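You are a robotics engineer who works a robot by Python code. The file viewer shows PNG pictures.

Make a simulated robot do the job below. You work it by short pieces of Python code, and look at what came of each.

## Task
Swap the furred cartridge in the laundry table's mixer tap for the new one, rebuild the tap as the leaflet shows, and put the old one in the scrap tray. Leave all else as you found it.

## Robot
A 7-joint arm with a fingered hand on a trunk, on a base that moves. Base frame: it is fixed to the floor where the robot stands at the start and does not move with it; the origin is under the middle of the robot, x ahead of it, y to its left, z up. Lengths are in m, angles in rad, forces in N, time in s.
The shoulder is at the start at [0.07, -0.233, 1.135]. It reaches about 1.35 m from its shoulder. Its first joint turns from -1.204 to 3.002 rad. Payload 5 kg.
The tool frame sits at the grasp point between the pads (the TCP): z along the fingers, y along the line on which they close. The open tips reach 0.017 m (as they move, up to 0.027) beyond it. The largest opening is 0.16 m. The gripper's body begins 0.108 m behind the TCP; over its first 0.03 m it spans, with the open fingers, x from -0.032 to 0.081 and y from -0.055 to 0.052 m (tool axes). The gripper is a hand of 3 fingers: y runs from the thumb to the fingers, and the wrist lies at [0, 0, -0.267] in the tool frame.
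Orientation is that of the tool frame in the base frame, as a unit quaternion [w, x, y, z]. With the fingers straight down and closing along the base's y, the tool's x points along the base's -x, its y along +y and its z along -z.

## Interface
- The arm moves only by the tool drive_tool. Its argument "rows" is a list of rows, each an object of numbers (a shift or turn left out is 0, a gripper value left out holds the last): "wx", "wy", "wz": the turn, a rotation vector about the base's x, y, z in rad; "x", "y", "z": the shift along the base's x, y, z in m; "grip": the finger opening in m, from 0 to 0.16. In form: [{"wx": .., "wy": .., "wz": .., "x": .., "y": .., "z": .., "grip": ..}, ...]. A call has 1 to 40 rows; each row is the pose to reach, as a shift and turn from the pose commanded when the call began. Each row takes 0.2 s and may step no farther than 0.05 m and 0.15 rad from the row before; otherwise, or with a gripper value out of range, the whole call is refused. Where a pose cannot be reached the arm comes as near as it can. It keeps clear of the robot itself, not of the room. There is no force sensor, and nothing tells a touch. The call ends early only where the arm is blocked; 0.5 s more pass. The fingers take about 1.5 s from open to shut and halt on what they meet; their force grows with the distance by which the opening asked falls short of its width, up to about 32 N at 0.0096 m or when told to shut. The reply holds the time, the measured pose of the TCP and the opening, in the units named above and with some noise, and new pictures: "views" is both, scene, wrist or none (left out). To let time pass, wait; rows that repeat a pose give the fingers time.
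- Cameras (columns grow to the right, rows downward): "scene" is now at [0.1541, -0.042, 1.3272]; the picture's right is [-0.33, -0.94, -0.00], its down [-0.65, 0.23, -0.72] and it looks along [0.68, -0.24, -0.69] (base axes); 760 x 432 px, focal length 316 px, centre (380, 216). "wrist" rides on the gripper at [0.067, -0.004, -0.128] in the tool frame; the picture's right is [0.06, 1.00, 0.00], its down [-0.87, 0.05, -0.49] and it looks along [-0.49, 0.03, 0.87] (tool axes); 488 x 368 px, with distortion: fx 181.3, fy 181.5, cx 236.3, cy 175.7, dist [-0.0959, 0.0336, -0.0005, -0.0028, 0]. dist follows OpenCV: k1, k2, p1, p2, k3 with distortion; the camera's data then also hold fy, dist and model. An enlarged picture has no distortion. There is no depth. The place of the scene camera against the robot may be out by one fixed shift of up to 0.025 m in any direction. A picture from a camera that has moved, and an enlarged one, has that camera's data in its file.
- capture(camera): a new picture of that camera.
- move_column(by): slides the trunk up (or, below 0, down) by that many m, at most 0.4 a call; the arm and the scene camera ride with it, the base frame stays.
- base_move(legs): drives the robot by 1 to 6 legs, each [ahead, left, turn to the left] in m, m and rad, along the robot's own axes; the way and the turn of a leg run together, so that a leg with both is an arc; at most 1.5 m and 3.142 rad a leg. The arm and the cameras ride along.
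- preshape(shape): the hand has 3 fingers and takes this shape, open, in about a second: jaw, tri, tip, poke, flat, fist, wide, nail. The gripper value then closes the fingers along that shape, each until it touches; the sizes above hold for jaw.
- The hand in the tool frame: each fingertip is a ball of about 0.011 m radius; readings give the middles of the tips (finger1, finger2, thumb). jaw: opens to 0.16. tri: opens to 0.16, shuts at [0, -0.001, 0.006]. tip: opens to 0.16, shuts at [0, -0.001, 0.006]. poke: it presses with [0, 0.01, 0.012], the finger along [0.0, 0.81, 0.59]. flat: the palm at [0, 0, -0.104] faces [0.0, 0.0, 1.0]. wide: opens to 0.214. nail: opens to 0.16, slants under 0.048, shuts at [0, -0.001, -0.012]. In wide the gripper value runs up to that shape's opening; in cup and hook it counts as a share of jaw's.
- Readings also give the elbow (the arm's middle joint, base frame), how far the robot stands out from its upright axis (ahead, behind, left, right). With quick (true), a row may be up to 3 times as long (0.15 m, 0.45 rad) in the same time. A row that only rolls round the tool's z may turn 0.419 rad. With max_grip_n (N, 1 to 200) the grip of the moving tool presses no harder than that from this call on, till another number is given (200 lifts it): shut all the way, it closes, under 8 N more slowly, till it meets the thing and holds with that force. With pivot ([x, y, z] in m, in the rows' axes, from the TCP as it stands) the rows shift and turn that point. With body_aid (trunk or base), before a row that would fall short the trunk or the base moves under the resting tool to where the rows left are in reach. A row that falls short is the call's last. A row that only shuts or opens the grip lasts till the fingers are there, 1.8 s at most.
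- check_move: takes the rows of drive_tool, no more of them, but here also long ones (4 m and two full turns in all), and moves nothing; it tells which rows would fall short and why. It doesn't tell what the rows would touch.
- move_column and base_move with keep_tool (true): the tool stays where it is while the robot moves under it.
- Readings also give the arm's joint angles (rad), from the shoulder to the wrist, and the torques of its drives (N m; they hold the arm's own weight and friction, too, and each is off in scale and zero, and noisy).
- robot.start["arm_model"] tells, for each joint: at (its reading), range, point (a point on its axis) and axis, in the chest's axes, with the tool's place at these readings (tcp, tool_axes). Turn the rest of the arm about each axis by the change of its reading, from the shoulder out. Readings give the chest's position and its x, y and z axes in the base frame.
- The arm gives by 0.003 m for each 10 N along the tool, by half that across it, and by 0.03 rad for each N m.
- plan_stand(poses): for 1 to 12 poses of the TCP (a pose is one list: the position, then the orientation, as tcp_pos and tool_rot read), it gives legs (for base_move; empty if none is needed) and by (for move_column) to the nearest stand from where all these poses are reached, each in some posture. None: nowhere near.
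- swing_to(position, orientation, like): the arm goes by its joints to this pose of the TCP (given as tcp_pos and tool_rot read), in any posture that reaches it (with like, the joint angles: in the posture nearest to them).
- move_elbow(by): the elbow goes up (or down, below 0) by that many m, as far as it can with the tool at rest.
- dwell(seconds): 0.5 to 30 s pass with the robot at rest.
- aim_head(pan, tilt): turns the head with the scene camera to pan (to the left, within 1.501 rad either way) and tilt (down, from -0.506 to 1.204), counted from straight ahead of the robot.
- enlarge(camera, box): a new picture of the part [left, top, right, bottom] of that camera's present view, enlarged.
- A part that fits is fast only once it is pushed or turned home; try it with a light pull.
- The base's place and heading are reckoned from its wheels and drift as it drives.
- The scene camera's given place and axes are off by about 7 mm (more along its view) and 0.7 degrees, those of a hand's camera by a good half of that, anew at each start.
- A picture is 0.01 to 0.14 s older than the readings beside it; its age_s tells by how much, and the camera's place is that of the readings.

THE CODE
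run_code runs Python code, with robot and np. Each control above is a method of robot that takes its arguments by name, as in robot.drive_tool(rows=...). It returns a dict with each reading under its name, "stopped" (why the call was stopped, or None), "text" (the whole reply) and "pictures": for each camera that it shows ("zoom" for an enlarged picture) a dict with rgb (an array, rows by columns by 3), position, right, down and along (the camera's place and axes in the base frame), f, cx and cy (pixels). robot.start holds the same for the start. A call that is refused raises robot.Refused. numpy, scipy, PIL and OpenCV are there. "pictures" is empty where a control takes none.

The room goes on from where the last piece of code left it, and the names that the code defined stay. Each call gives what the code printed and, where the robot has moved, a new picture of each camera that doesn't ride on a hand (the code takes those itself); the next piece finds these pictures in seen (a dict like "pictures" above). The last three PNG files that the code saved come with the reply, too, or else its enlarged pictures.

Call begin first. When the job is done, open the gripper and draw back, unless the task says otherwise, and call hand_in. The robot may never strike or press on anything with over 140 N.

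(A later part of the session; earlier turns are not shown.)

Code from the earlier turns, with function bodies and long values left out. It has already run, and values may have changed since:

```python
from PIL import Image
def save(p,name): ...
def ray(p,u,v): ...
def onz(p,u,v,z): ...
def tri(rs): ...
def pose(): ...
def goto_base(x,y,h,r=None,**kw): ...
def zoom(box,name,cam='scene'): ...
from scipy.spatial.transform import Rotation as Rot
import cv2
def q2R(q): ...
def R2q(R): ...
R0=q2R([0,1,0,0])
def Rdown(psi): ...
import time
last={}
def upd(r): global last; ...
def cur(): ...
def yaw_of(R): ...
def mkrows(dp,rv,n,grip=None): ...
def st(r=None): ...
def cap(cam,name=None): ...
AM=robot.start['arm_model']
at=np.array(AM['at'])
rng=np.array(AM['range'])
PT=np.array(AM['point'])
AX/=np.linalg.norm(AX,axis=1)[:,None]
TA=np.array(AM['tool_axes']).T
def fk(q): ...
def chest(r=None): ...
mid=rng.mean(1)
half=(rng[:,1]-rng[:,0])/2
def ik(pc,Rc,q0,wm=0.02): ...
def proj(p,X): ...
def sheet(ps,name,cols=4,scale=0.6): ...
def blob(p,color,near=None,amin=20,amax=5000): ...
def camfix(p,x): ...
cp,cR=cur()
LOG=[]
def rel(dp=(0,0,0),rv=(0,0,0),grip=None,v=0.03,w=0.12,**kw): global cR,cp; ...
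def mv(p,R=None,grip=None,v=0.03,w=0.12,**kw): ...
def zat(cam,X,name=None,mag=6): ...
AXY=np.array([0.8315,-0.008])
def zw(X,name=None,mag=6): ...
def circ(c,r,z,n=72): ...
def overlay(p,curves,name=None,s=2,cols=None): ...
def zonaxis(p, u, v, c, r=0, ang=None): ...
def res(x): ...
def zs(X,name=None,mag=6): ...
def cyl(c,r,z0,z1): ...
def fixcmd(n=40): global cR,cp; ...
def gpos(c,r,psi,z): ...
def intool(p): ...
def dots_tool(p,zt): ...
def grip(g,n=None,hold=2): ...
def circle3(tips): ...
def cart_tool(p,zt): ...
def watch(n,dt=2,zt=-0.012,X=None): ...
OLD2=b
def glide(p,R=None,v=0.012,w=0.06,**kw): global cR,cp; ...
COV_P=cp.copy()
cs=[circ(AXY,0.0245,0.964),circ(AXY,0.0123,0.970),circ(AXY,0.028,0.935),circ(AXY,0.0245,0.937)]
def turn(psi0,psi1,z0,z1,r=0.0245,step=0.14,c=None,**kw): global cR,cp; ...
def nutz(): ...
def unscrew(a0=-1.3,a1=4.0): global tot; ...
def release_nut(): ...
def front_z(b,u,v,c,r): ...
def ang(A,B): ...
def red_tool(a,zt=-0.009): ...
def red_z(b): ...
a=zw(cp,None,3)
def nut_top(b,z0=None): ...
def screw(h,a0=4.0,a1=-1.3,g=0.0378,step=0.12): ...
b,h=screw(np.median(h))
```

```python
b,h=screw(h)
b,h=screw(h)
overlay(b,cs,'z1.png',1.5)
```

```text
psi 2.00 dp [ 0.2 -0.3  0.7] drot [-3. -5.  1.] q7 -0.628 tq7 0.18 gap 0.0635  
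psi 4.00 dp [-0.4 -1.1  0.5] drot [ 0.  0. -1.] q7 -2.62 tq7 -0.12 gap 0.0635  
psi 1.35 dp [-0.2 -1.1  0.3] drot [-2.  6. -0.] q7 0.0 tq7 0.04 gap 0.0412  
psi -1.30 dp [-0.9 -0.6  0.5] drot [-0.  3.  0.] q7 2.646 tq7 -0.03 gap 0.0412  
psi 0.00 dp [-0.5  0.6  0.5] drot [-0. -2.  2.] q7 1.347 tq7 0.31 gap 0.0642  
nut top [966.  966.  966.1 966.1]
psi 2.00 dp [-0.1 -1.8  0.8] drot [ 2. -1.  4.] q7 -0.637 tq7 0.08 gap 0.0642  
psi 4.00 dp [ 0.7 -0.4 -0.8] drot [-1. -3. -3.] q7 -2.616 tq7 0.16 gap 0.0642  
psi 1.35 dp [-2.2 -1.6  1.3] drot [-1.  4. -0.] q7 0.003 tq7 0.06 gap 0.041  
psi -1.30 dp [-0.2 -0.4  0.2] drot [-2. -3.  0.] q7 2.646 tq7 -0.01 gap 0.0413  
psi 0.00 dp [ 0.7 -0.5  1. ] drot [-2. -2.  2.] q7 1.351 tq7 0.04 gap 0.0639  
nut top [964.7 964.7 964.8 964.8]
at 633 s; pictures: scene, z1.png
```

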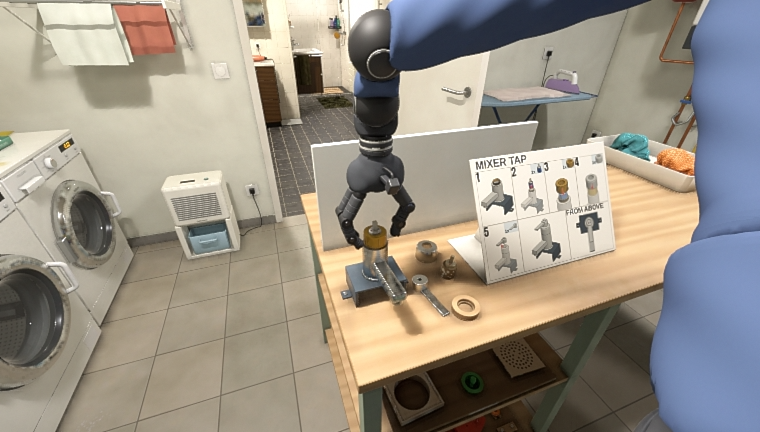

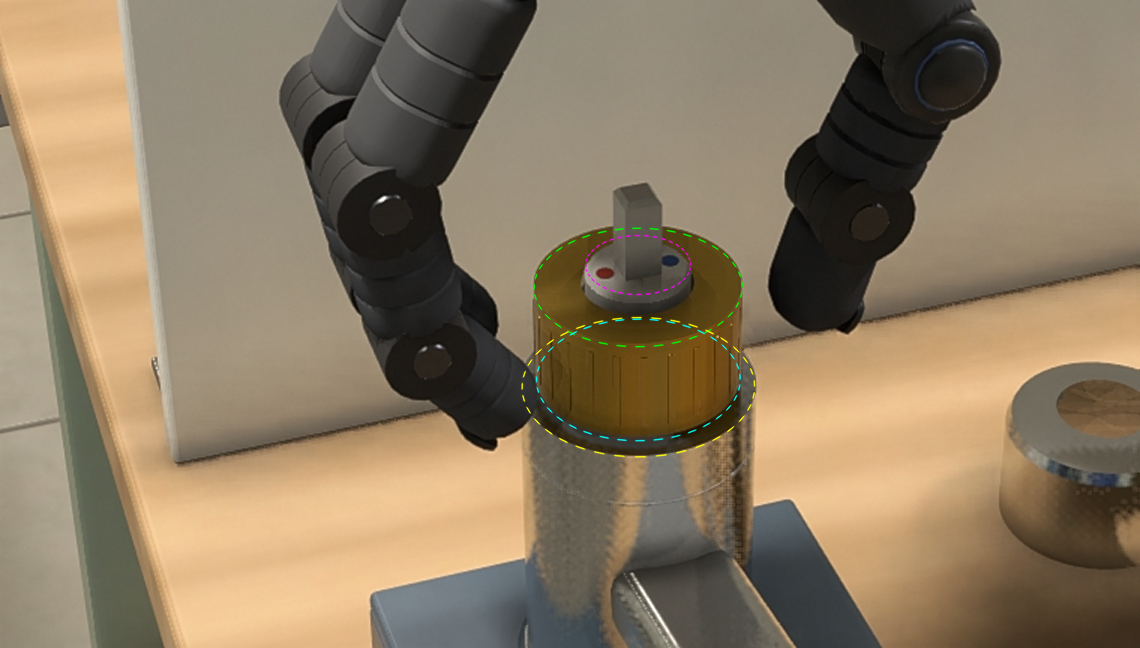

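```python
turn(0,2.4,cp[2],0.958)
grip(0.05,200,1);grip(0.035,200,2)
psi=2.4
turn(psi,1.3,0.958,0.9575,step=0.1);psi=1.3
hits=0
while psi>-1.0:
    turn(psi,psi-0.1,0.9573,0.9573,step=0.05);psi-=0.1
    lag=(q2R(last['tool_rot'])*cR.inv()).as_rotvec()[2]
    if last['joint torques'][6]>0.45 or lag>0.018: hits+=1
    if hits>=2: break
a=zw(cp,None,3);overlay(a,[],'z0.png',1.5)
b=zs(np.r_[AXY,0.95],None,6);print(nut_top(b));overlay(b,cs,'z1.png',1.5)
```

```text
psi 2.40 dp [0.7 0.4 0.1] drot [ 1. -3.  5.] q7 -1.028 tq7 0.15 gap 0.0639  
psi 1.30 dp [-0.5 -1.4 -0.2] drot [-4. -1.  4.] q7 0.059 tq7 -0.01 gap 0.0398  
psi 1.20 dp [-0.5 -1.2 -0.1] drot [-3.  5.  4.] q7 0.162 tq7 -0.19 gap 0.0398  
psi 1.10 dp [-0.8 -1.4  0. ] drot [-4. -0.  7.] q7 0.257 tq7 0.03 gap 0.04  
psi 1.00 dp [-0.8 -1.4  0.1] drot [-2. -1.  6.] q7 0.354 tq7 -0.14 gap 0.0401  
psi 0.90 dp [-0.8 -1.4  0. ] drot [-5.  2.  5.] q7 0.456 tq7 0.23 gap 0.0401  
psi 0.80 dp [-0.9 -1.3 -0.1] drot [-3.  3.  7.] q7 0.555 tq7 0.17 gap 0.0401  
psi 0.70 dp [-1.3 -1.4  0.7] drot [-1.  2.  0.] q7 0.658 tq7 0.12 gap 0.0401  
psi 0.60 dp [-1.4 -1.4  0.8] drot [2. 1. 3.] q7 0.754 tq7 -0.11 gap 0.04  
psi 0.50 dp [-1.5 -1.2  0.6] drot [-3.  3.  4.] q7 0.853 tq7 0.25 gap 0.0402  
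psi 0.40 dp [-2.2 -1.1  1.8] drot [-2.  2.  7.] q7 0.949 tq7 -0.27 gap 0.0402  
psi 0.30 dp [-2.3 -0.8  1.8] drot [1. 4. 7.] q7 1.049 tq7 -0.21 gap 0.0402  
psi 0.20 dp [-2.3 -0.8  1.8] drot [4. 4. 4.] q7 1.152 tq7 0.16 gap 0.0402  
psi 0.10 dp [-2.3 -0.8  1.6] drot [-2.  4.  8.] q7 1.25 tq7 0.36 gap 0.0401  
psi 0.00 dp [-2.6  0.   0.3] drot [-2.  6.  6.] q7 1.346 tq7 0.31 gap 0.0401  
psi -0.10 dp [-2.1  0.8  0.7] drot [-2.  2. 12.] q7 1.44 tq7 0.11 gap 0.0406  
psi -0.20 dp [0.1 0.3 0.4] drot [-2.  2. 12.] q7 1.541 tq7 0.25 gap 0.0402  
psi -0.30 dp [0.1 0.2 0.4] drot [-4.  1. 11.] q7 1.637 tq7 0.53 gap 0.0401  
psi -0.40 dp [ 0.6 -0.2  0.2] drot [-4.  3. 10.] q7 1.74 tq7 0.27 gap 0.0395  
psi -0.50 dp [ 0.5 -0.5  0.4] drot [ 3. -5. 17.] q7 1.833 tq7 0.26 gap 0.0395  
psi -0.60 dp [-0.8  0.7  1.6] drot [-3. -1. 16.] q7 1.934 tq7 0.36 gap 0.0395  
psi -0.70 dp [0.3 0.9 0.7] drot [ 3. -3. 17.] q7 2.03 tq7 0.25 gap 0.0396  
psi -0.80 dp [0.8 0.2 0.3] drot [-1. -2. 14.] q7 2.136 tq7 0.47 gap 0.0397  
[964.1 964.1 964.4 964.7]
at 657 s; pictures: scene, z0.png, z1.png
```

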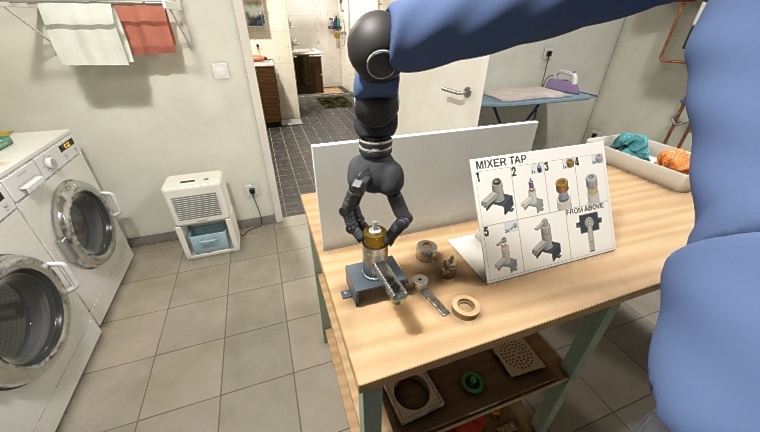

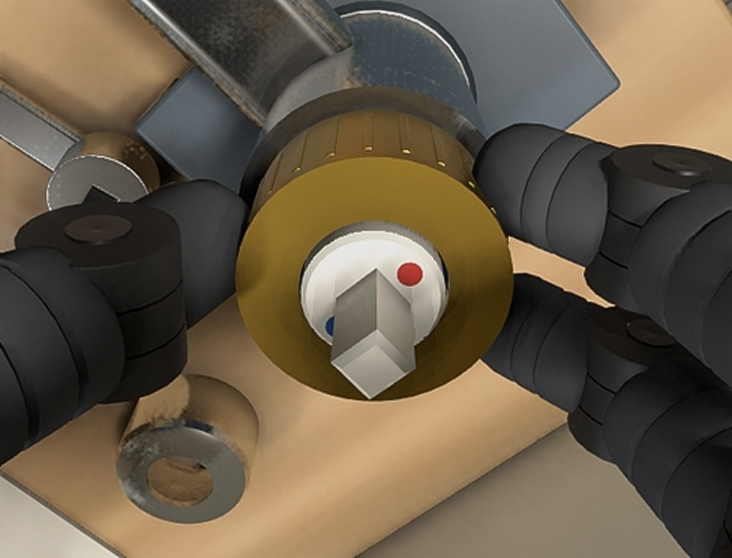

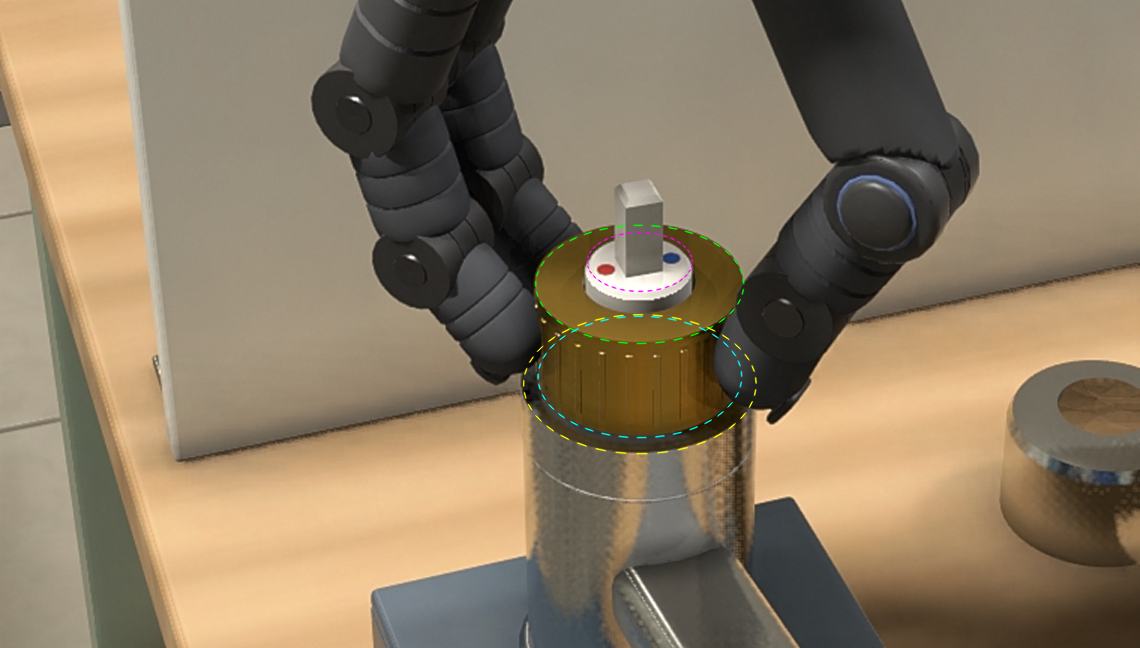

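```python
def knurl(b):
    # brightness round the nut's front wall in world angle, from the scene camera
    g=np.asarray(b['rgb']).astype(np.float32)[...,0]
    an=np.radians(np.arange(-60,35,0.25));out=[]
    for z in np.arange(0.963,0.940,-0.0002):
        uv=np.array([proj(b,np.r_[AXY+0.0245*np.array([np.cos(t),np.sin(t)]),z]) for t in an])-0.5
        out.append(cv2.remap(g,uv[:,0].astype(np.float32)[None],uv[:,1].astype(np.float32)[None],cv2.INTER_LINEAR)[0])
    return np.array(out)
K=[knurl(b)];A_=[a]
for i in range(3):
    turn(psi,psi-0.07,0.9573,0.9573,step=0.035);psi-=0.07
    K.append(knurl(zs(np.r_[AXY,0.95],None,6)));A_.append(zw(cp,None,4))
im=np.vstack(K);im=np.clip((im-40)*2.2,0,255).astype(np.uint8)
Image.fromarray(cv2.resize(im,None,fx=2.5,fy=1.5)).save('z0.png')
sheet(A_[1:],'z1.png',3,1.0)
```

```text
psi -0.87 dp [0.7 0.  0.1] drot [ 1. -3.  7.] q7 2.211 tq7 0.6 gap 0.0393  
psi -0.94 dp [ 0.9 -0.2  0. ] drot [-1. -6. 14.] q7 2.276 tq7 0.63 gap 0.0401  
psi -1.01 dp [ 0.9 -2.9  0.4] drot [-1. -2. 20.] q7 2.34 tq7 0.64 gap 0.0398
at 660 s; pictures: scene, z0.png, z1.png
```

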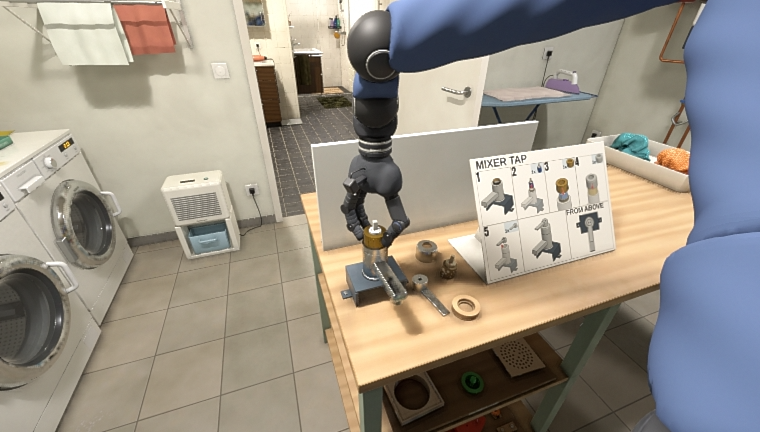

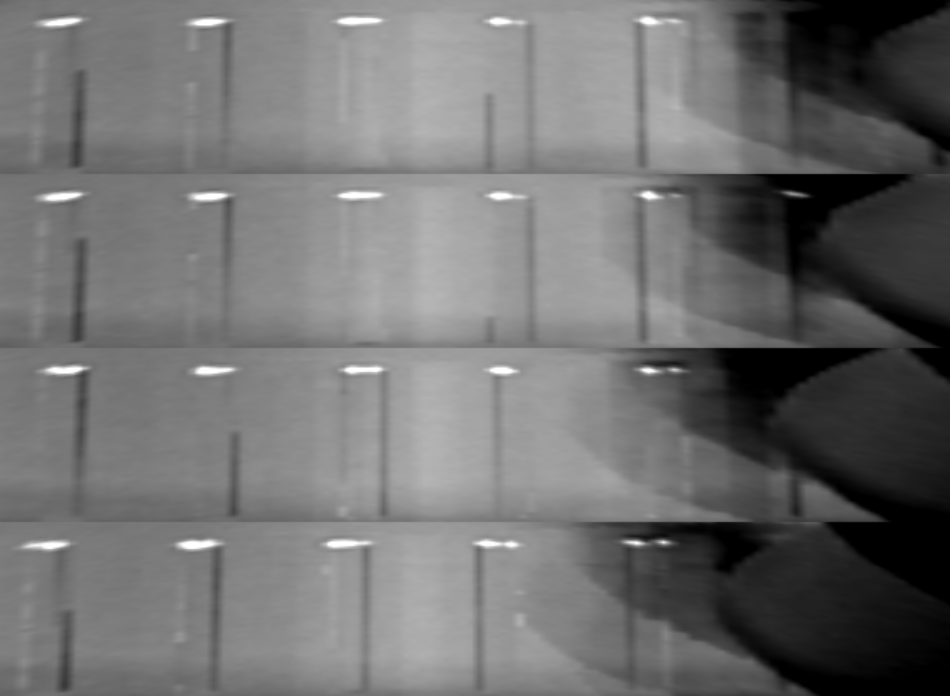

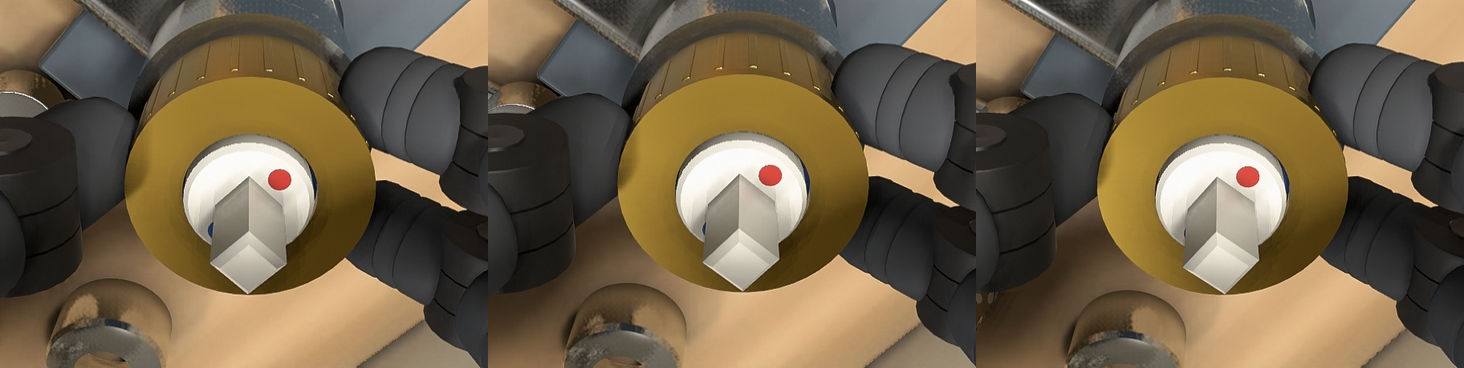

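```python
turn(psi,psi+0.015,0.9573,0.9578,step=0.035);psi+=0.015
grip(0.048,200,2);grip(0.075,200,1)
turn(psi,0,cp[2],0.959)
b=zs(np.r_[AXY,0.95],None,6);print(nut_top(b),red_z(b));overlay(b,cs,'z1.png',1.5)
glide(np.r_[cp[:2],1.04],v=0.015)
mv([0.765,0.16,1.04],R0);mv([0.765,0.16,0.89],R0)
mv(np.r_[COV_P[:2],0.8245],R0,v=0.01);st()
a=zw(cp,None,2.5)
overlay(intool(a),[circ([0,0.001],0.028,-0.007),circ([0,0.001],0.014,-0.014)],'z0.png',1.7)
```

```text
psi -0.99 dp [ 1.  -2.9  0.1] drot [-6. -3. 10.] q7 2.337 tq7 0.51 gap 0.0394  
psi 0.00 dp [-1.9 -0.4  1.5] drot [-2. -2. -0.] q7 1.353 tq7 0.31 gap 0.0744  
[964.1 964.2 964.3 964.3] [ 0.8314 -0.0163  0.9694]
t 671.5 p [0.7662, 0.1593, 0.8248] yaw -0.2 z [ 0.002 -0.002 -1.   ] gap 0.0746 
  q [-0.574, 2.182, 0.291, 1.972, -1.035, 0.319, 1.019] tq [43.17, 31.94, 15.16, -9.14, -0.01, -0.11, 0.07] 
  tips [[0.0154, 0.0482, 0.0063], [-0.0149, 0.0479, 0.0055], [0.0002, -0.0487, 0.0046]] elbow [1.0755, 0.3921, 1.381]
at 671 s; pictures: scene, z1.png, z0.png
```

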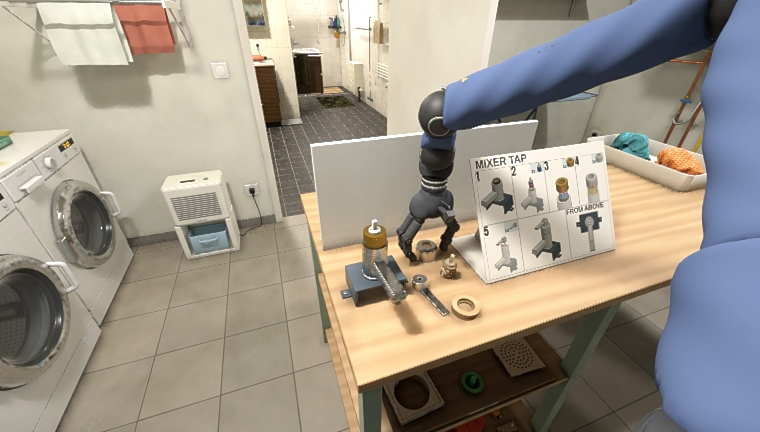

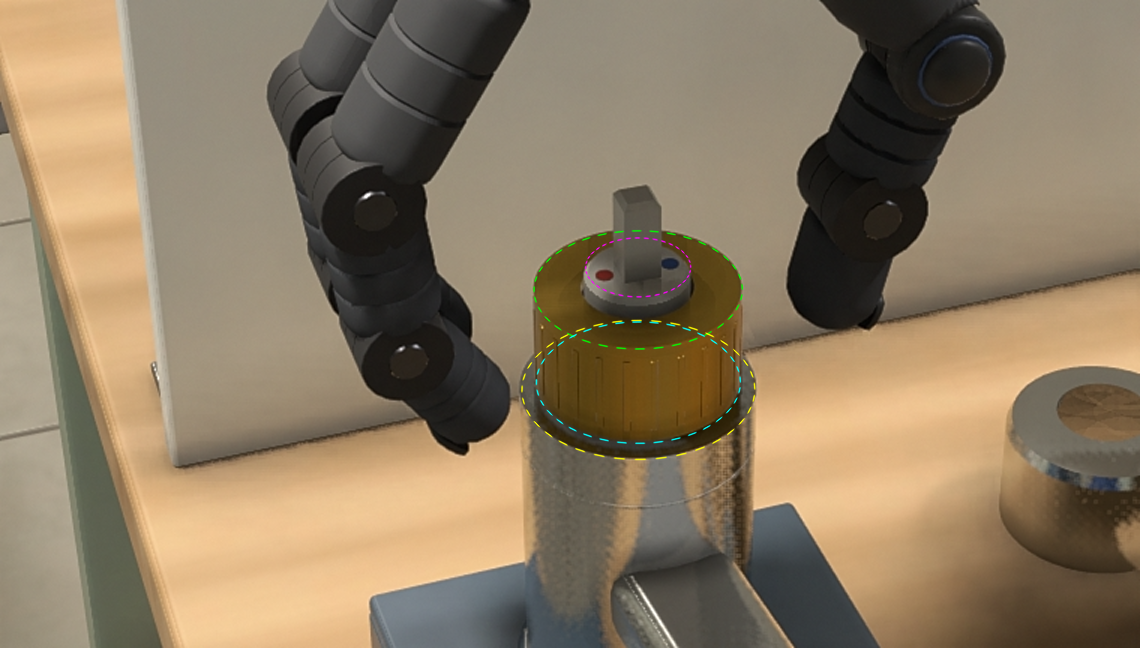

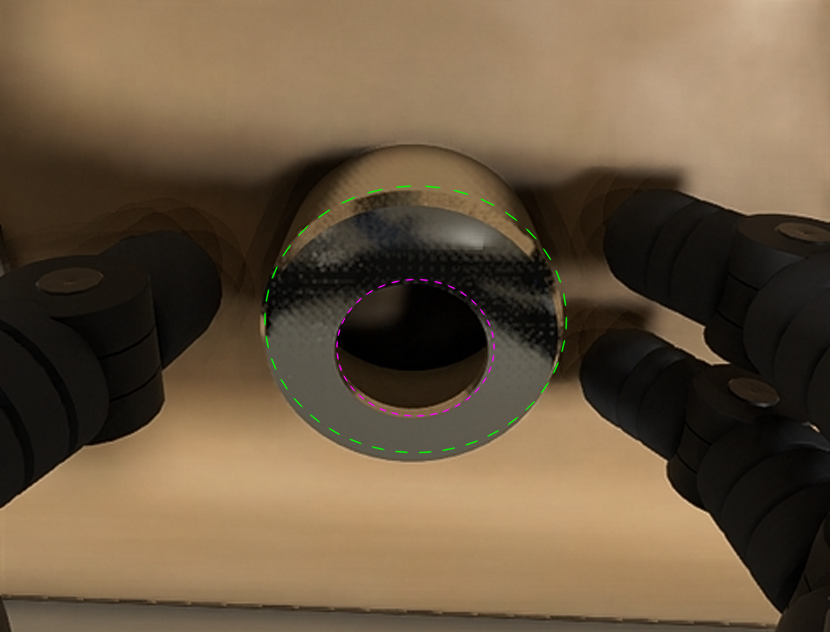

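```python
grip(0.058,200,1);grip(0.045,200,2);st()
glide(cp+[0,0,0.004],v=0.002);upd(robot.dwell(seconds=1.0));print(last['finger_gap'])
glide(np.r_[cp[:2],1.03],v=0.01)
glide(gpos(AXY,0.028,0,1.03),v=0.01)
glide(gpos(AXY,0.028,0,0.994),v=0.005);st()
a=zw(cp,None,2.5)
overlay(intool(a),[circ([0,0.001],0.028,-0.007),circ([0,0.001],0.014,-0.014)],'z0.png',1.5)
b=zs(np.r_[AXY,0.96],None,6);overlay(b,[circ(AXY,0.028,0.935),circ(AXY,0.028,cp[2]-0.0245),circ(AXY,0.028,cp[2]+0.007),circ(AXY,0.014,cp[2]+0.014)],'z1.png',1.7)
```

```text
t 674.1 p [0.7661, 0.1593, 0.8247] yaw -0.2 z [ 0.002 -0.002 -1.   ] gap 0.0483 
  q [-0.574, 2.182, 0.291, 1.972, -1.035, 0.319, 1.019] tq [43.36, 32.36, 15.13, -10.7, -0.19, 0.11, 0.03] 
  tips [[0.0156, 0.0341, 0.0061], [-0.0155, 0.0346, 0.0059], [0.0004, -0.0359, 0.006]] elbow [1.0777, 0.3938, 1.3815]
0.0487
t 690.9 p [0.8305, -0.0077, 0.9963] yaw -0.2 z [ 0.002 -0.002 -1.   ] gap 0.049 
  q [-0.445, 2.372, 0.548, 2.128, -1.112, 0.555, 1.353] tq [40.6, 23.82, 12.9, -15.4, -0.03, 0.07, -0.14] 
  tips [[0.0158, 0.033, 0.0061], [-0.0156, 0.0349, 0.0057], [-0.0002, -0.0354, 0.0039]] elbow [1.095, 0.3189, 1.4835]
at 691 s; pictures: scene, z0.png, z1.png
```

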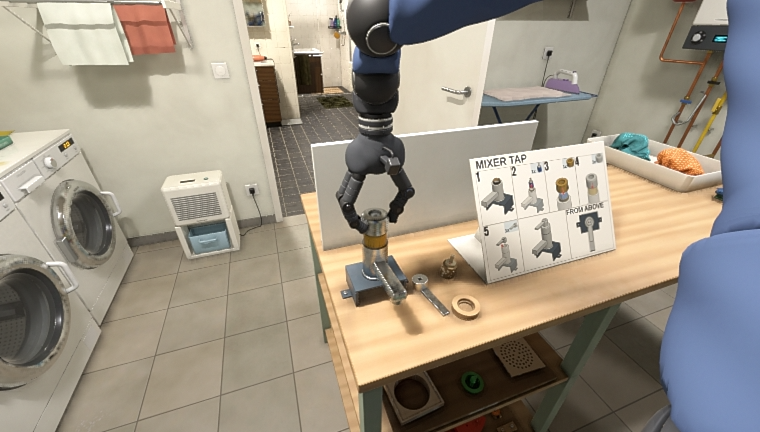

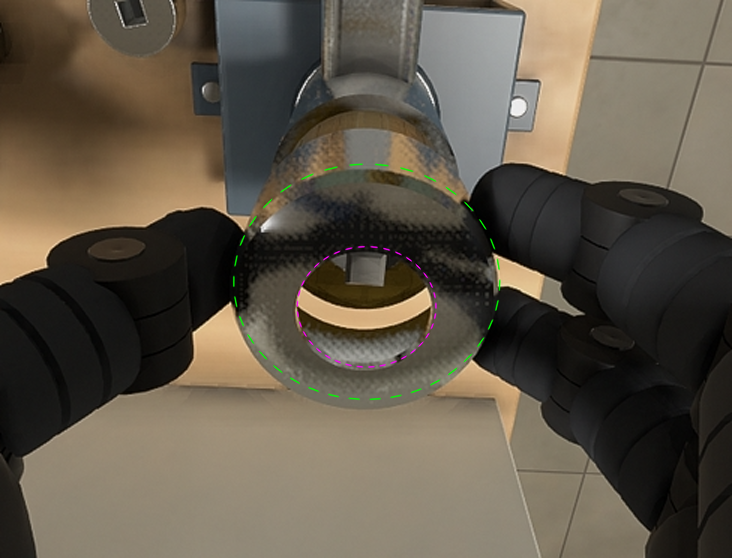

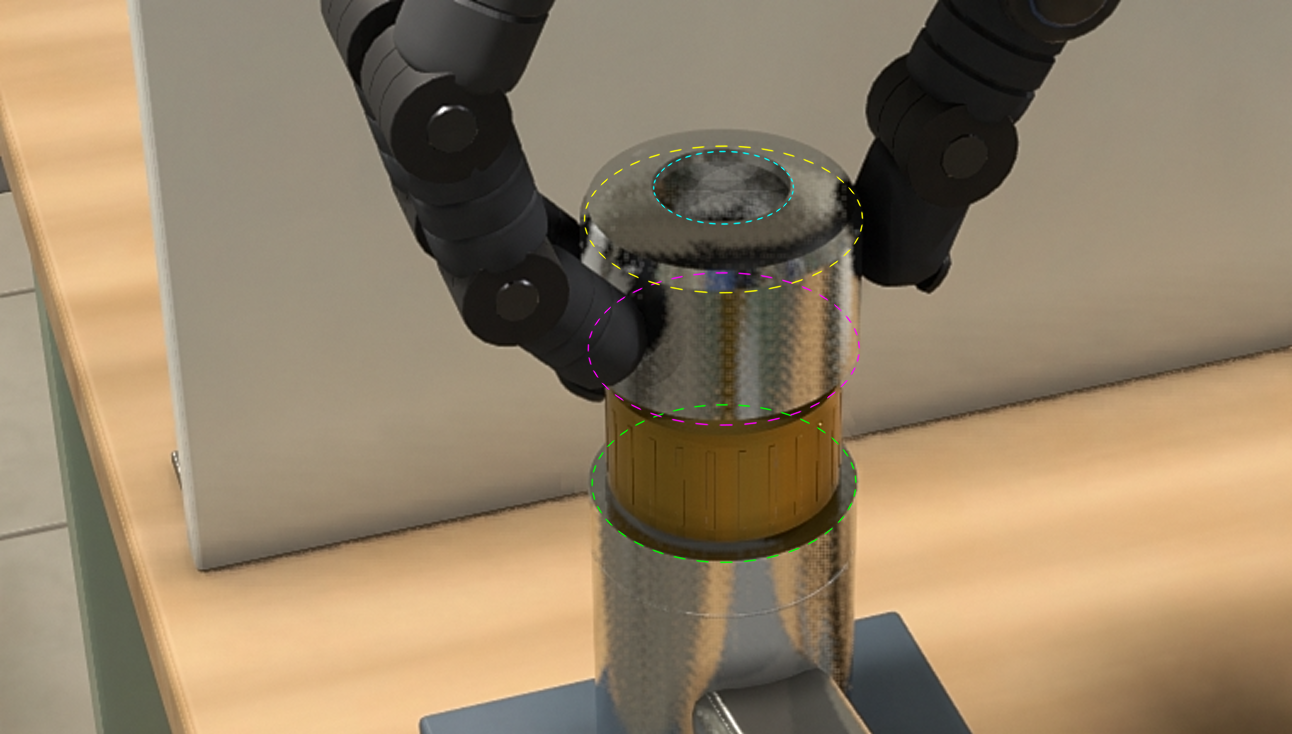

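```python
ims=[]
for z_ in (0.985,0.975,0.964):
    glide(np.r_[cp[:2]+([0,0.0003] if z_==0.985 else [0,0]),z_],v=0.003)
    dz=(np.array(last['tcp_pos'])-cp)*1000
    print(z_,dz.round(1),last['finger_gap'],last['joint torques'])
    if dz[2]>3: break
b=zs(np.r_[AXY,0.96],None,6);overlay(b,[circ(AXY,0.028,0.935),circ(AXY,0.028,cp[2]-0.0245),circ(AXY,0.028,cp[2]+0.007),circ(AXY,0.014,cp[2]+0.014)],'z1.png',1.7)
```

```text
0.985 [ 1.  -0.2  0. ] 0.049 [43.59, 25.3, 14.2, -15.24, -0.03, -0.12, 0.16]
0.975 [-1.4  1.1  1.4] 0.049 [42.81, 24.84, 14.62, -14.27, -0.04, 0.06, 0.12]
0.964 [ 0.7 -0.4  2.3] 0.049 [42.73, 24.23, 12.97, -14.37, -0.07, -0.08, -0.02]
at 695 s; pictures: scene, z1.png
```

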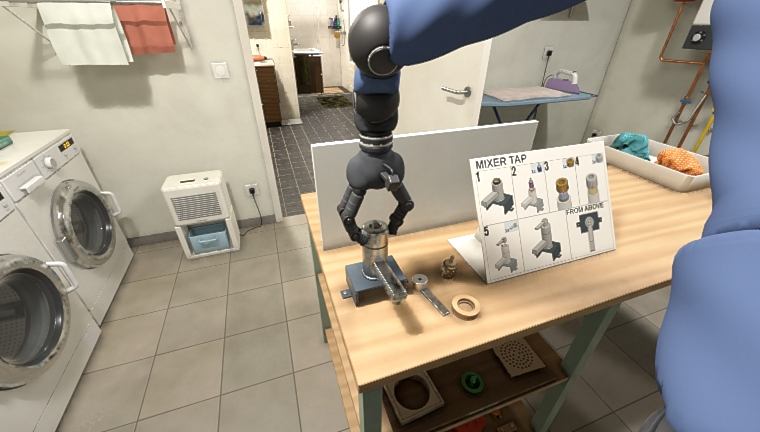

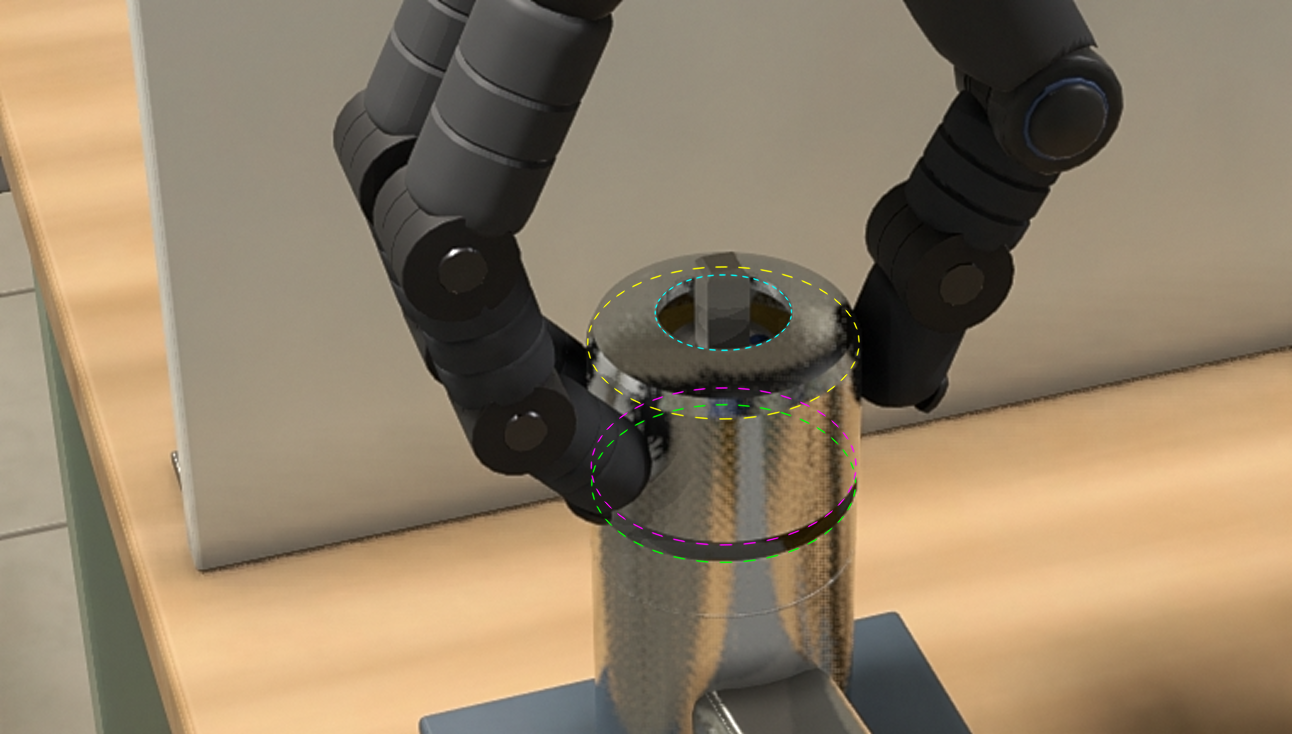

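```python
for z_ in (0.9595,0.957,0.955):
    glide(np.r_[cp[:2],z_],v=0.002)
    print(z_,((np.array(last['tcp_pos'])-cp)*1000).round(1),last['finger_gap'],last['joint torques'])
glide(np.r_[cp[:2],0.958],v=0.002)
grip(0.055,200,2);grip(0.075,200,1)
glide(gpos(AXY,0.028,0,1.01),v=0.012)
b=zs(np.r_[AXY,0.95],None,6)
def crop_at(p,X,w=130,h=150,s=3):
    u,v=proj(p,X);M=np.array([[s,0,-(u-w/2)*s],[0,s,-(v-h/2)*s]],float)
    return cv2.warpAffine(np.asarray(p['rgb']).astype(np.uint8),M,(int(w*s),int(h*s)),flags=cv2.INTER_CUBIC)
Image.fromarray(np.hstack([crop_at(OLD2,np.r_[AXY,0.955],200,260),crop_at(b,np.r_[AXY,0.955],200,260)])).save('z1.png')
```

```text
0.9595 [2.2 0.5 1.1] 0.049 [43.54, 23.19, 14.58, -13.85, -0.12, -0.08, 0.12]
0.957 [2.1 0.5 3.1] 0.0491 [38.71, 22.48, 13.81, -14.42, -0.32, -0.49, 0.01]
0.955 [ 0.5 -0.2  4.3] 0.0486 [35.72, 21.73, 10.19, -12.18, -0.01, -0.65, 0.13]
at 702 s; pictures: scene, z1.png
```

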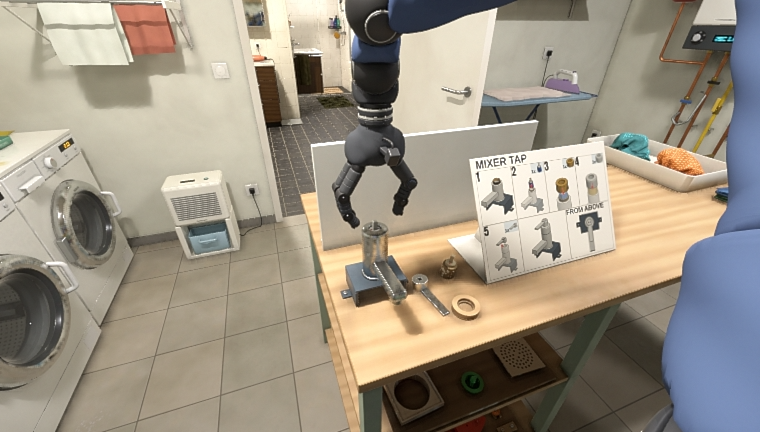

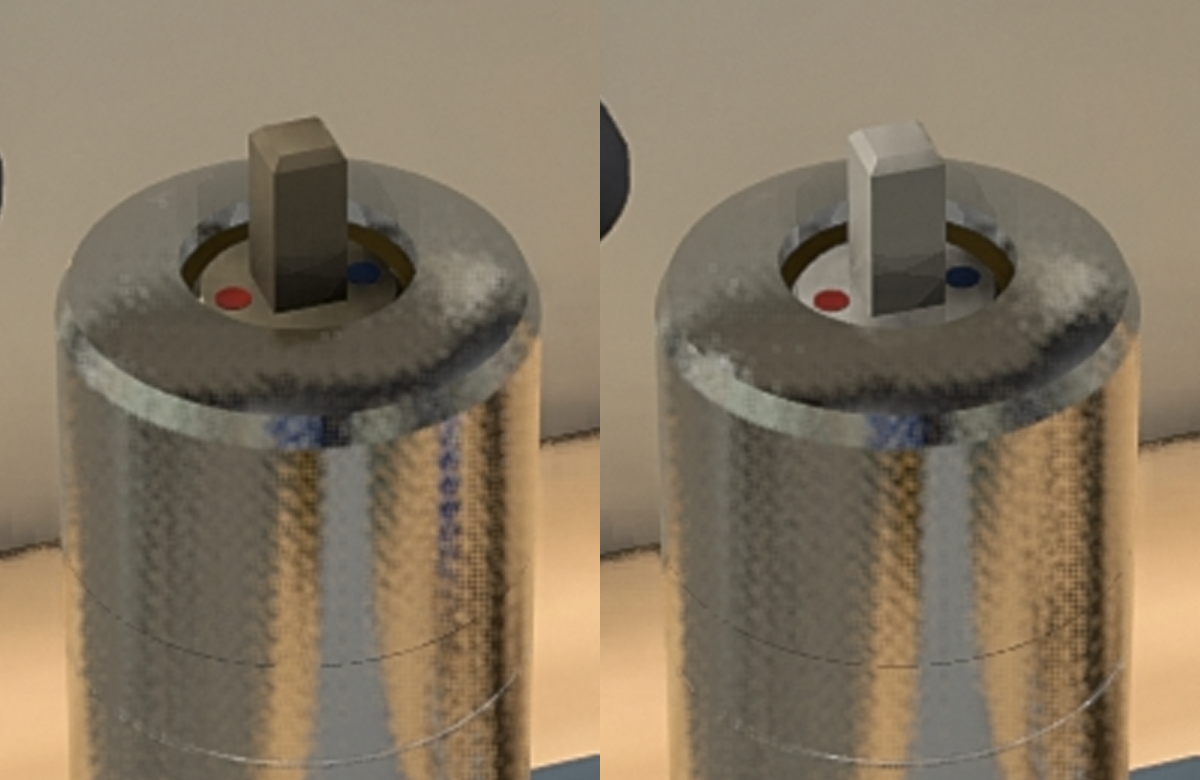

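```python
def Rhor(alpha,roll):
    z=np.array([np.cos(alpha),np.sin(alpha),0]);y=np.array([0,0,1.]);x=np.cross(y,z)
    return Rot.from_matrix(np.c_[x,y,z])*Rot.from_rotvec([0,0,roll])
def path_for(alpha,sgn):
    P1=np.array([0.982,-0.128,0.805]);d=np.array([np.cos(alpha),np.sin(alpha),0])
    P=[(P1-0.08*d,Rhor(alpha,0)),(P1,Rhor(alpha,0)),(P1+[0,0.02,0.13],Rhor(alpha,0))]
    for k in (1,2,3): P.append((P1+[0,0.02,0.16],Rhor(alpha+(np.pi/2-alpha)*k/6,sgn*np.pi*k/3)))
    P+=[(np.array([0.89,-0.014,1.04]),Rhor(np.pi/2,np.pi)),(np.array([0.89,-0.014,0.99]),Rhor(np.pi/2,np.pi))]
    return P
def rod(a,t):
    K=np.array([[0,-a[2],a[1]],[a[2],0,-a[0]],[-a[1],a[0],0]]);return np.eye(3)+np.sin(t)*K+(1-np.cos(t))*K@K
def fkj(q):
    R=np.eye(3);t=np.zeros(3);pts=[];ax=[]
    for i in range(7):
        pts.append(R@PT[i]+t);ax.append(R@AX[i])
        Ri=rod(AX[i],q[i]-at[i]);t=t+R@(PT[i]-Ri@PT[i]);R=R@Ri
    p=R@np.array(AM['tcp'])+t;pts=np.array(pts);ax=np.array(ax)
    return p,R@TA,pts,np.vstack([np.cross(ax,p-pts).T,ax.T])
def ik2(pc,Rc,q,it=60):
    q=q.copy()
    for i in range(it):
        p,R,pts,J=fkj(q)
        e=np.r_[pc-p,Rot.from_matrix(Rc@R.T).as_rotvec()]
        Ji=J.T@np.linalg.inv(J@J.T+1e-3*np.eye(6))
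        g=-0.3*((q-mid)/half)**5*(i<it-10)
        dq=Ji@e+(np.eye(7)-Ji@J)@g
        q=np.clip(q+dq*min(1,0.3/np.abs(dq).max()),rng[:,0],rng[:,1])
    return q,np.linalg.norm(e),pts
def evalstand(bx,by,h,cz,P,q0):
    C=Rot.from_rotvec([0,0,h]).as_matrix();c=np.array([bx,by,cz]);q=q0;Q=[];E=[]
    for k,(p,R) in enumerate(P):
        q2,e,pts=ik2(C.T@(p-c),C.T@R.as_matrix(),q,60 if k==0 else 30)
        if e>0.01 or (k and np.abs(q2-q)[:6].max()>1.0): return None
        q=q2;Q.append(q);E.append(C@pts[3]+c)
    Q=np.array(Q);return np.minimum(Q-rng[:,0],rng[:,1]-Q).min(),Q,np.array(E)
rs=np.random.RandomState(1);found=[];t0=time.time()
while time.time()-t0<50:
    bx,by=rs.uniform(0.3,1.6),rs.uniform(-0.82,-0.45);h=rs.uniform(-0.3,2.6);cz=rs.uniform(0.85,1.4)
    al=np.radians(rs.choice([135,150,165]));sg=rs.choice([-1,1])
    q0=rs.uniform(rng[:,0],rng[:,1]) if rs.rand()<0.6 else np.r_[at[:4],rs.uniform(rng[4:,0],rng[4:,1])]
    o=evalstand(bx,by,h,cz,path_for(al,sg),q0)
    if o: found.append((o[0],bx,by,h,cz,np.degrees(al),sg,o[1],o[2]))
found.sort(key=lambda f:-f[0]);print(len(found))
for f in found[:12]: print(np.round(f[:7],2),'\n  ',f[7][1].round(2),f[7][-1].round(2),f[8][1].round(2),f[8][-1].round(2))
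```

```text
37
[  0.62   0.44  -0.79   0.63   1.21 150.    -1.  ] 
   [ 1.15  0.22 -1.47  0.93 -0.71  1.18  0.57] [ 1.17  0.3  -1.57  1.77  0.26 -0.48 -2.02] [ 1.09 -0.71  0.99] [ 1.12 -0.75  1.  ]
[  0.62   0.4   -0.71   0.48   1.31 135.    -1.  ] 
   [ 0.97  0.22 -1.35  0.97 -0.7   1.    0.49] [ 1.05  0.28 -1.61  1.73  0.28 -0.28 -2.11] [ 1.01 -0.75  1.01] [ 1.04 -0.77  1.04]
[  0.52   0.52  -0.79   0.77   0.92 150.    -1.  ] 
   [ 1.34  0.59 -1.4   1.57 -0.25  0.85  1.29] [ 1.52  0.38 -1.33  1.99 -0.26 -0.81 -1.51] [ 1.27 -0.78  0.82] [ 1.23 -0.66  0.9 ]
[  0.48   0.39  -0.47  -0.02   1.23 135.    -1.  ] 
   [ 1.23  0.12 -1.87  1.26 -0.11  1.17  0.99] [ 1.05  0.22 -1.56  2.   -0.02 -0.18 -2.08] [ 0.98 -0.74  1.03] [ 0.94 -0.8   0.96]
[  0.45   0.49  -0.62   0.17   0.95 135.    -1.  ] 
   [ 1.27  0.22 -1.42  1.65 -0.36  0.73  1.19] [ 1.52  0.04 -1.44  2.05 -0.14 -0.6  -1.55] [ 1.14 -0.83  0.8 ] [ 1.15 -0.73  0.93]
[  0.43   0.47  -0.68   0.63   1.19 150.    -1.  ] 
   [ 1.04  0.46 -1.33  1.31 -0.75  1.02  0.6 ] [ 1.08  0.45 -1.5   2.05  0.26 -0.57 -2.12] [ 1.15 -0.74  0.94] [ 1.15 -0.72  0.96]
[  0.4    0.54  -0.66   0.38   0.99 135.    -1.  ] 
   [ 1.    0.34 -1.1   1.75 -0.66  0.53  1.01] [ 1.4   0.15 -1.41  2.11 -0.12 -0.77 -1.68] [ 1.17 -0.81  0.72] [ 1.21 -0.68  0.9 ]
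[  0.36   0.52  -0.64   0.14   0.93 150.    -1.  ] 
   [ 1.3   0.03 -1.36  1.44 -0.65  1.    1.01] [ 1.6  -0.04 -1.46  2.02 -0.13 -0.63 -1.47] [ 1.16 -0.76  0.79] [ 1.17 -0.72  0.96]
[  0.35   0.35  -0.79   1.43   0.87 150.    -1.  ] 
   [ 0.26  1.45 -0.22  1.61 -0.27  1.1   1.33] [-0.23  1.91  0.3   2.16 -0.05 -0.54 -1.21] [ 1.14 -0.77  0.81] [ 1.12 -0.74  1.05]
[  0.34   0.32  -0.79   1.5    1.09 150.    -1.  ] 
   [ 0.37  1.46 -0.85  1.42  0.41  1.21  1.48] [ 0.21  1.57 -0.47  2.16  0.29 -0.5  -1.73] [ 1.11 -0.72  1.01] [ 1.11 -0.74  1.08]
[  0.31   0.54  -0.65   0.62   0.86 135.    -1.  ] 
   [ 1.03  0.62 -0.9   1.97 -0.6   0.44  1.28] [ 1.57  0.36 -1.19  2.21 -0.57 -0.83 -1.23] [ 1.24 -0.79  0.64] [ 1.26 -0.61  0.88]
[  0.28   0.58  -0.62   1.01   1.38 165.    -1.  ] 
   [ 0.78  0.75 -1.36  1.36 -0.78  1.11  0.27] [ 0.58  0.7  -1.49  2.16  0.81 -0.45 -2.67] [ 1.28 -0.61  1.08] [ 1.22 -0.65  1.01]
at 702 s; pictures: none, as the robot has not moved
```

```python
glide([0.85,0.03,1.16],R0,v=0.02)
def base_to(x,y,h):
    global cp,cR
    x0,y0,h0=last['robot x, y, heading']
    r=upd(goto_base(x,y,h,last))
    x1,y1,h1=r['robot x, y, heading']
    cp,cR=cur();LOG.clear()
    print('base',r['robot x, y, heading'],r['stopped'],r['stands out'])
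    return r
r=base_to(1.57,-0.47,np.pi+0.15)
upd(robot.aim_head(pan=-0.72,tilt=0.55))
def find_tap(poses,zdot=0.9694):
    out=[]
    for p_,R_ in poses:
        mv(p_,R_);upd(robot.dwell(seconds=0.5))
        a=zw(np.r_[AXY,0.97],None,4)
        r_=blob(a,'r',amax=3000);b_=blob(a,'b',r_,amin=60,amax=3000)
        if r_ is None or b_ is None: print('no dots');continue
        A=onz(a,*r_,zdot);B=onz(a,*b_,zdot);out.append(np.r_[(A+B)[:2]/2,ang(A,B),np.linalg.norm(A-B)]);print(out[-1])
    return np.mean(out,0),a
o,a=find_tap([([0.83,-0.008,1.10],R0),([0.82,-0.008,1.04],R0),([0.80,-0.008,1.04],R0),([0.81,-0.015,1.05],Rdown(0.3)),([0.81,0.0,1.05],Rdown(-0.3))])
print(o);overlay(a,[],'z0.png',1.3)
```

```text
base [1.5737, -0.4812, -2.997] None [0.656, 0.28, 0.28, 0.696]
[ 0.8336 -0.0081 -1.4848  0.016 ]
[ 0.8337 -0.0085 -1.5912  0.0158]
[ 0.8339 -0.0074 -1.2714  0.016 ]
[ 0.8334 -0.0076 -1.4797  0.0162]
[ 0.8339 -0.0068 -1.5554  0.016 ]
[ 0.8337 -0.0077 -1.4765  0.016 ]
at 718 s; pictures: scene, z0.png
```

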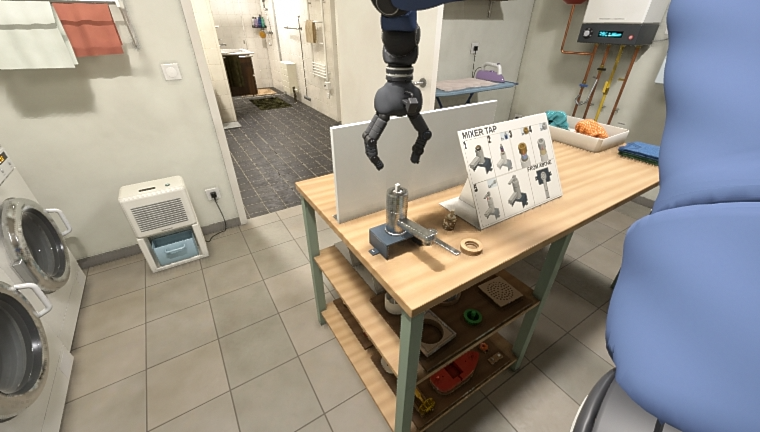

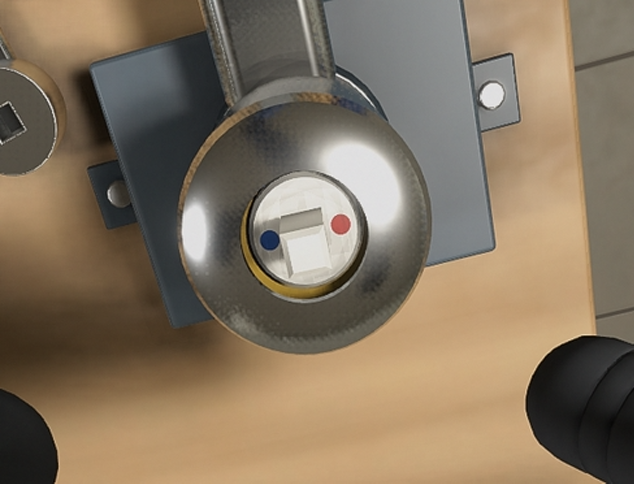

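```python
AXY=o[:2].copy()
mv([0.83,0.0,1.07],R0,grip=0.05)
mv([0.98,-0.05,1.05],R0);mv([1.0,-0.06,0.96],R0);upd(robot.dwell(seconds=0.5))
E1=zw([1.0,-0.08,0.80],None,2.2);overlay(E1,[],'z0.png',2)
mv([0.98,-0.05,1.07],R0);mv([0.88,0.09,1.07],Rdown(1.78));mv([0.88,0.085,0.93],Rdown(1.78));upd(robot.dwell(seconds=0.5));st()
E2=zw([0.905,0.10,0.81],None,3);overlay(E2,[],'z1.png',2)
```

```text
t 731.0 p [0.8804, 0.0855, 0.9273] yaw 101.9 z [-0.0007 -0.0072 -1.    ] gap 0.0504 
  q [-0.243, 2.251, -0.058, 1.874, -1.018, 0.518, -1.11] tq [34.48, 40.95, 13.37, -14.2, 0.08, 0.0, 0.0] 
  tips [[0.0154, 0.0355, 0.0064], [-0.0149, 0.0352, 0.0058], [0.0005, -0.0369, 0.004]] elbow [1.2865, 0.1576, 1.4545]
at 731 s; pictures: scene, z0.png, z1.png
```

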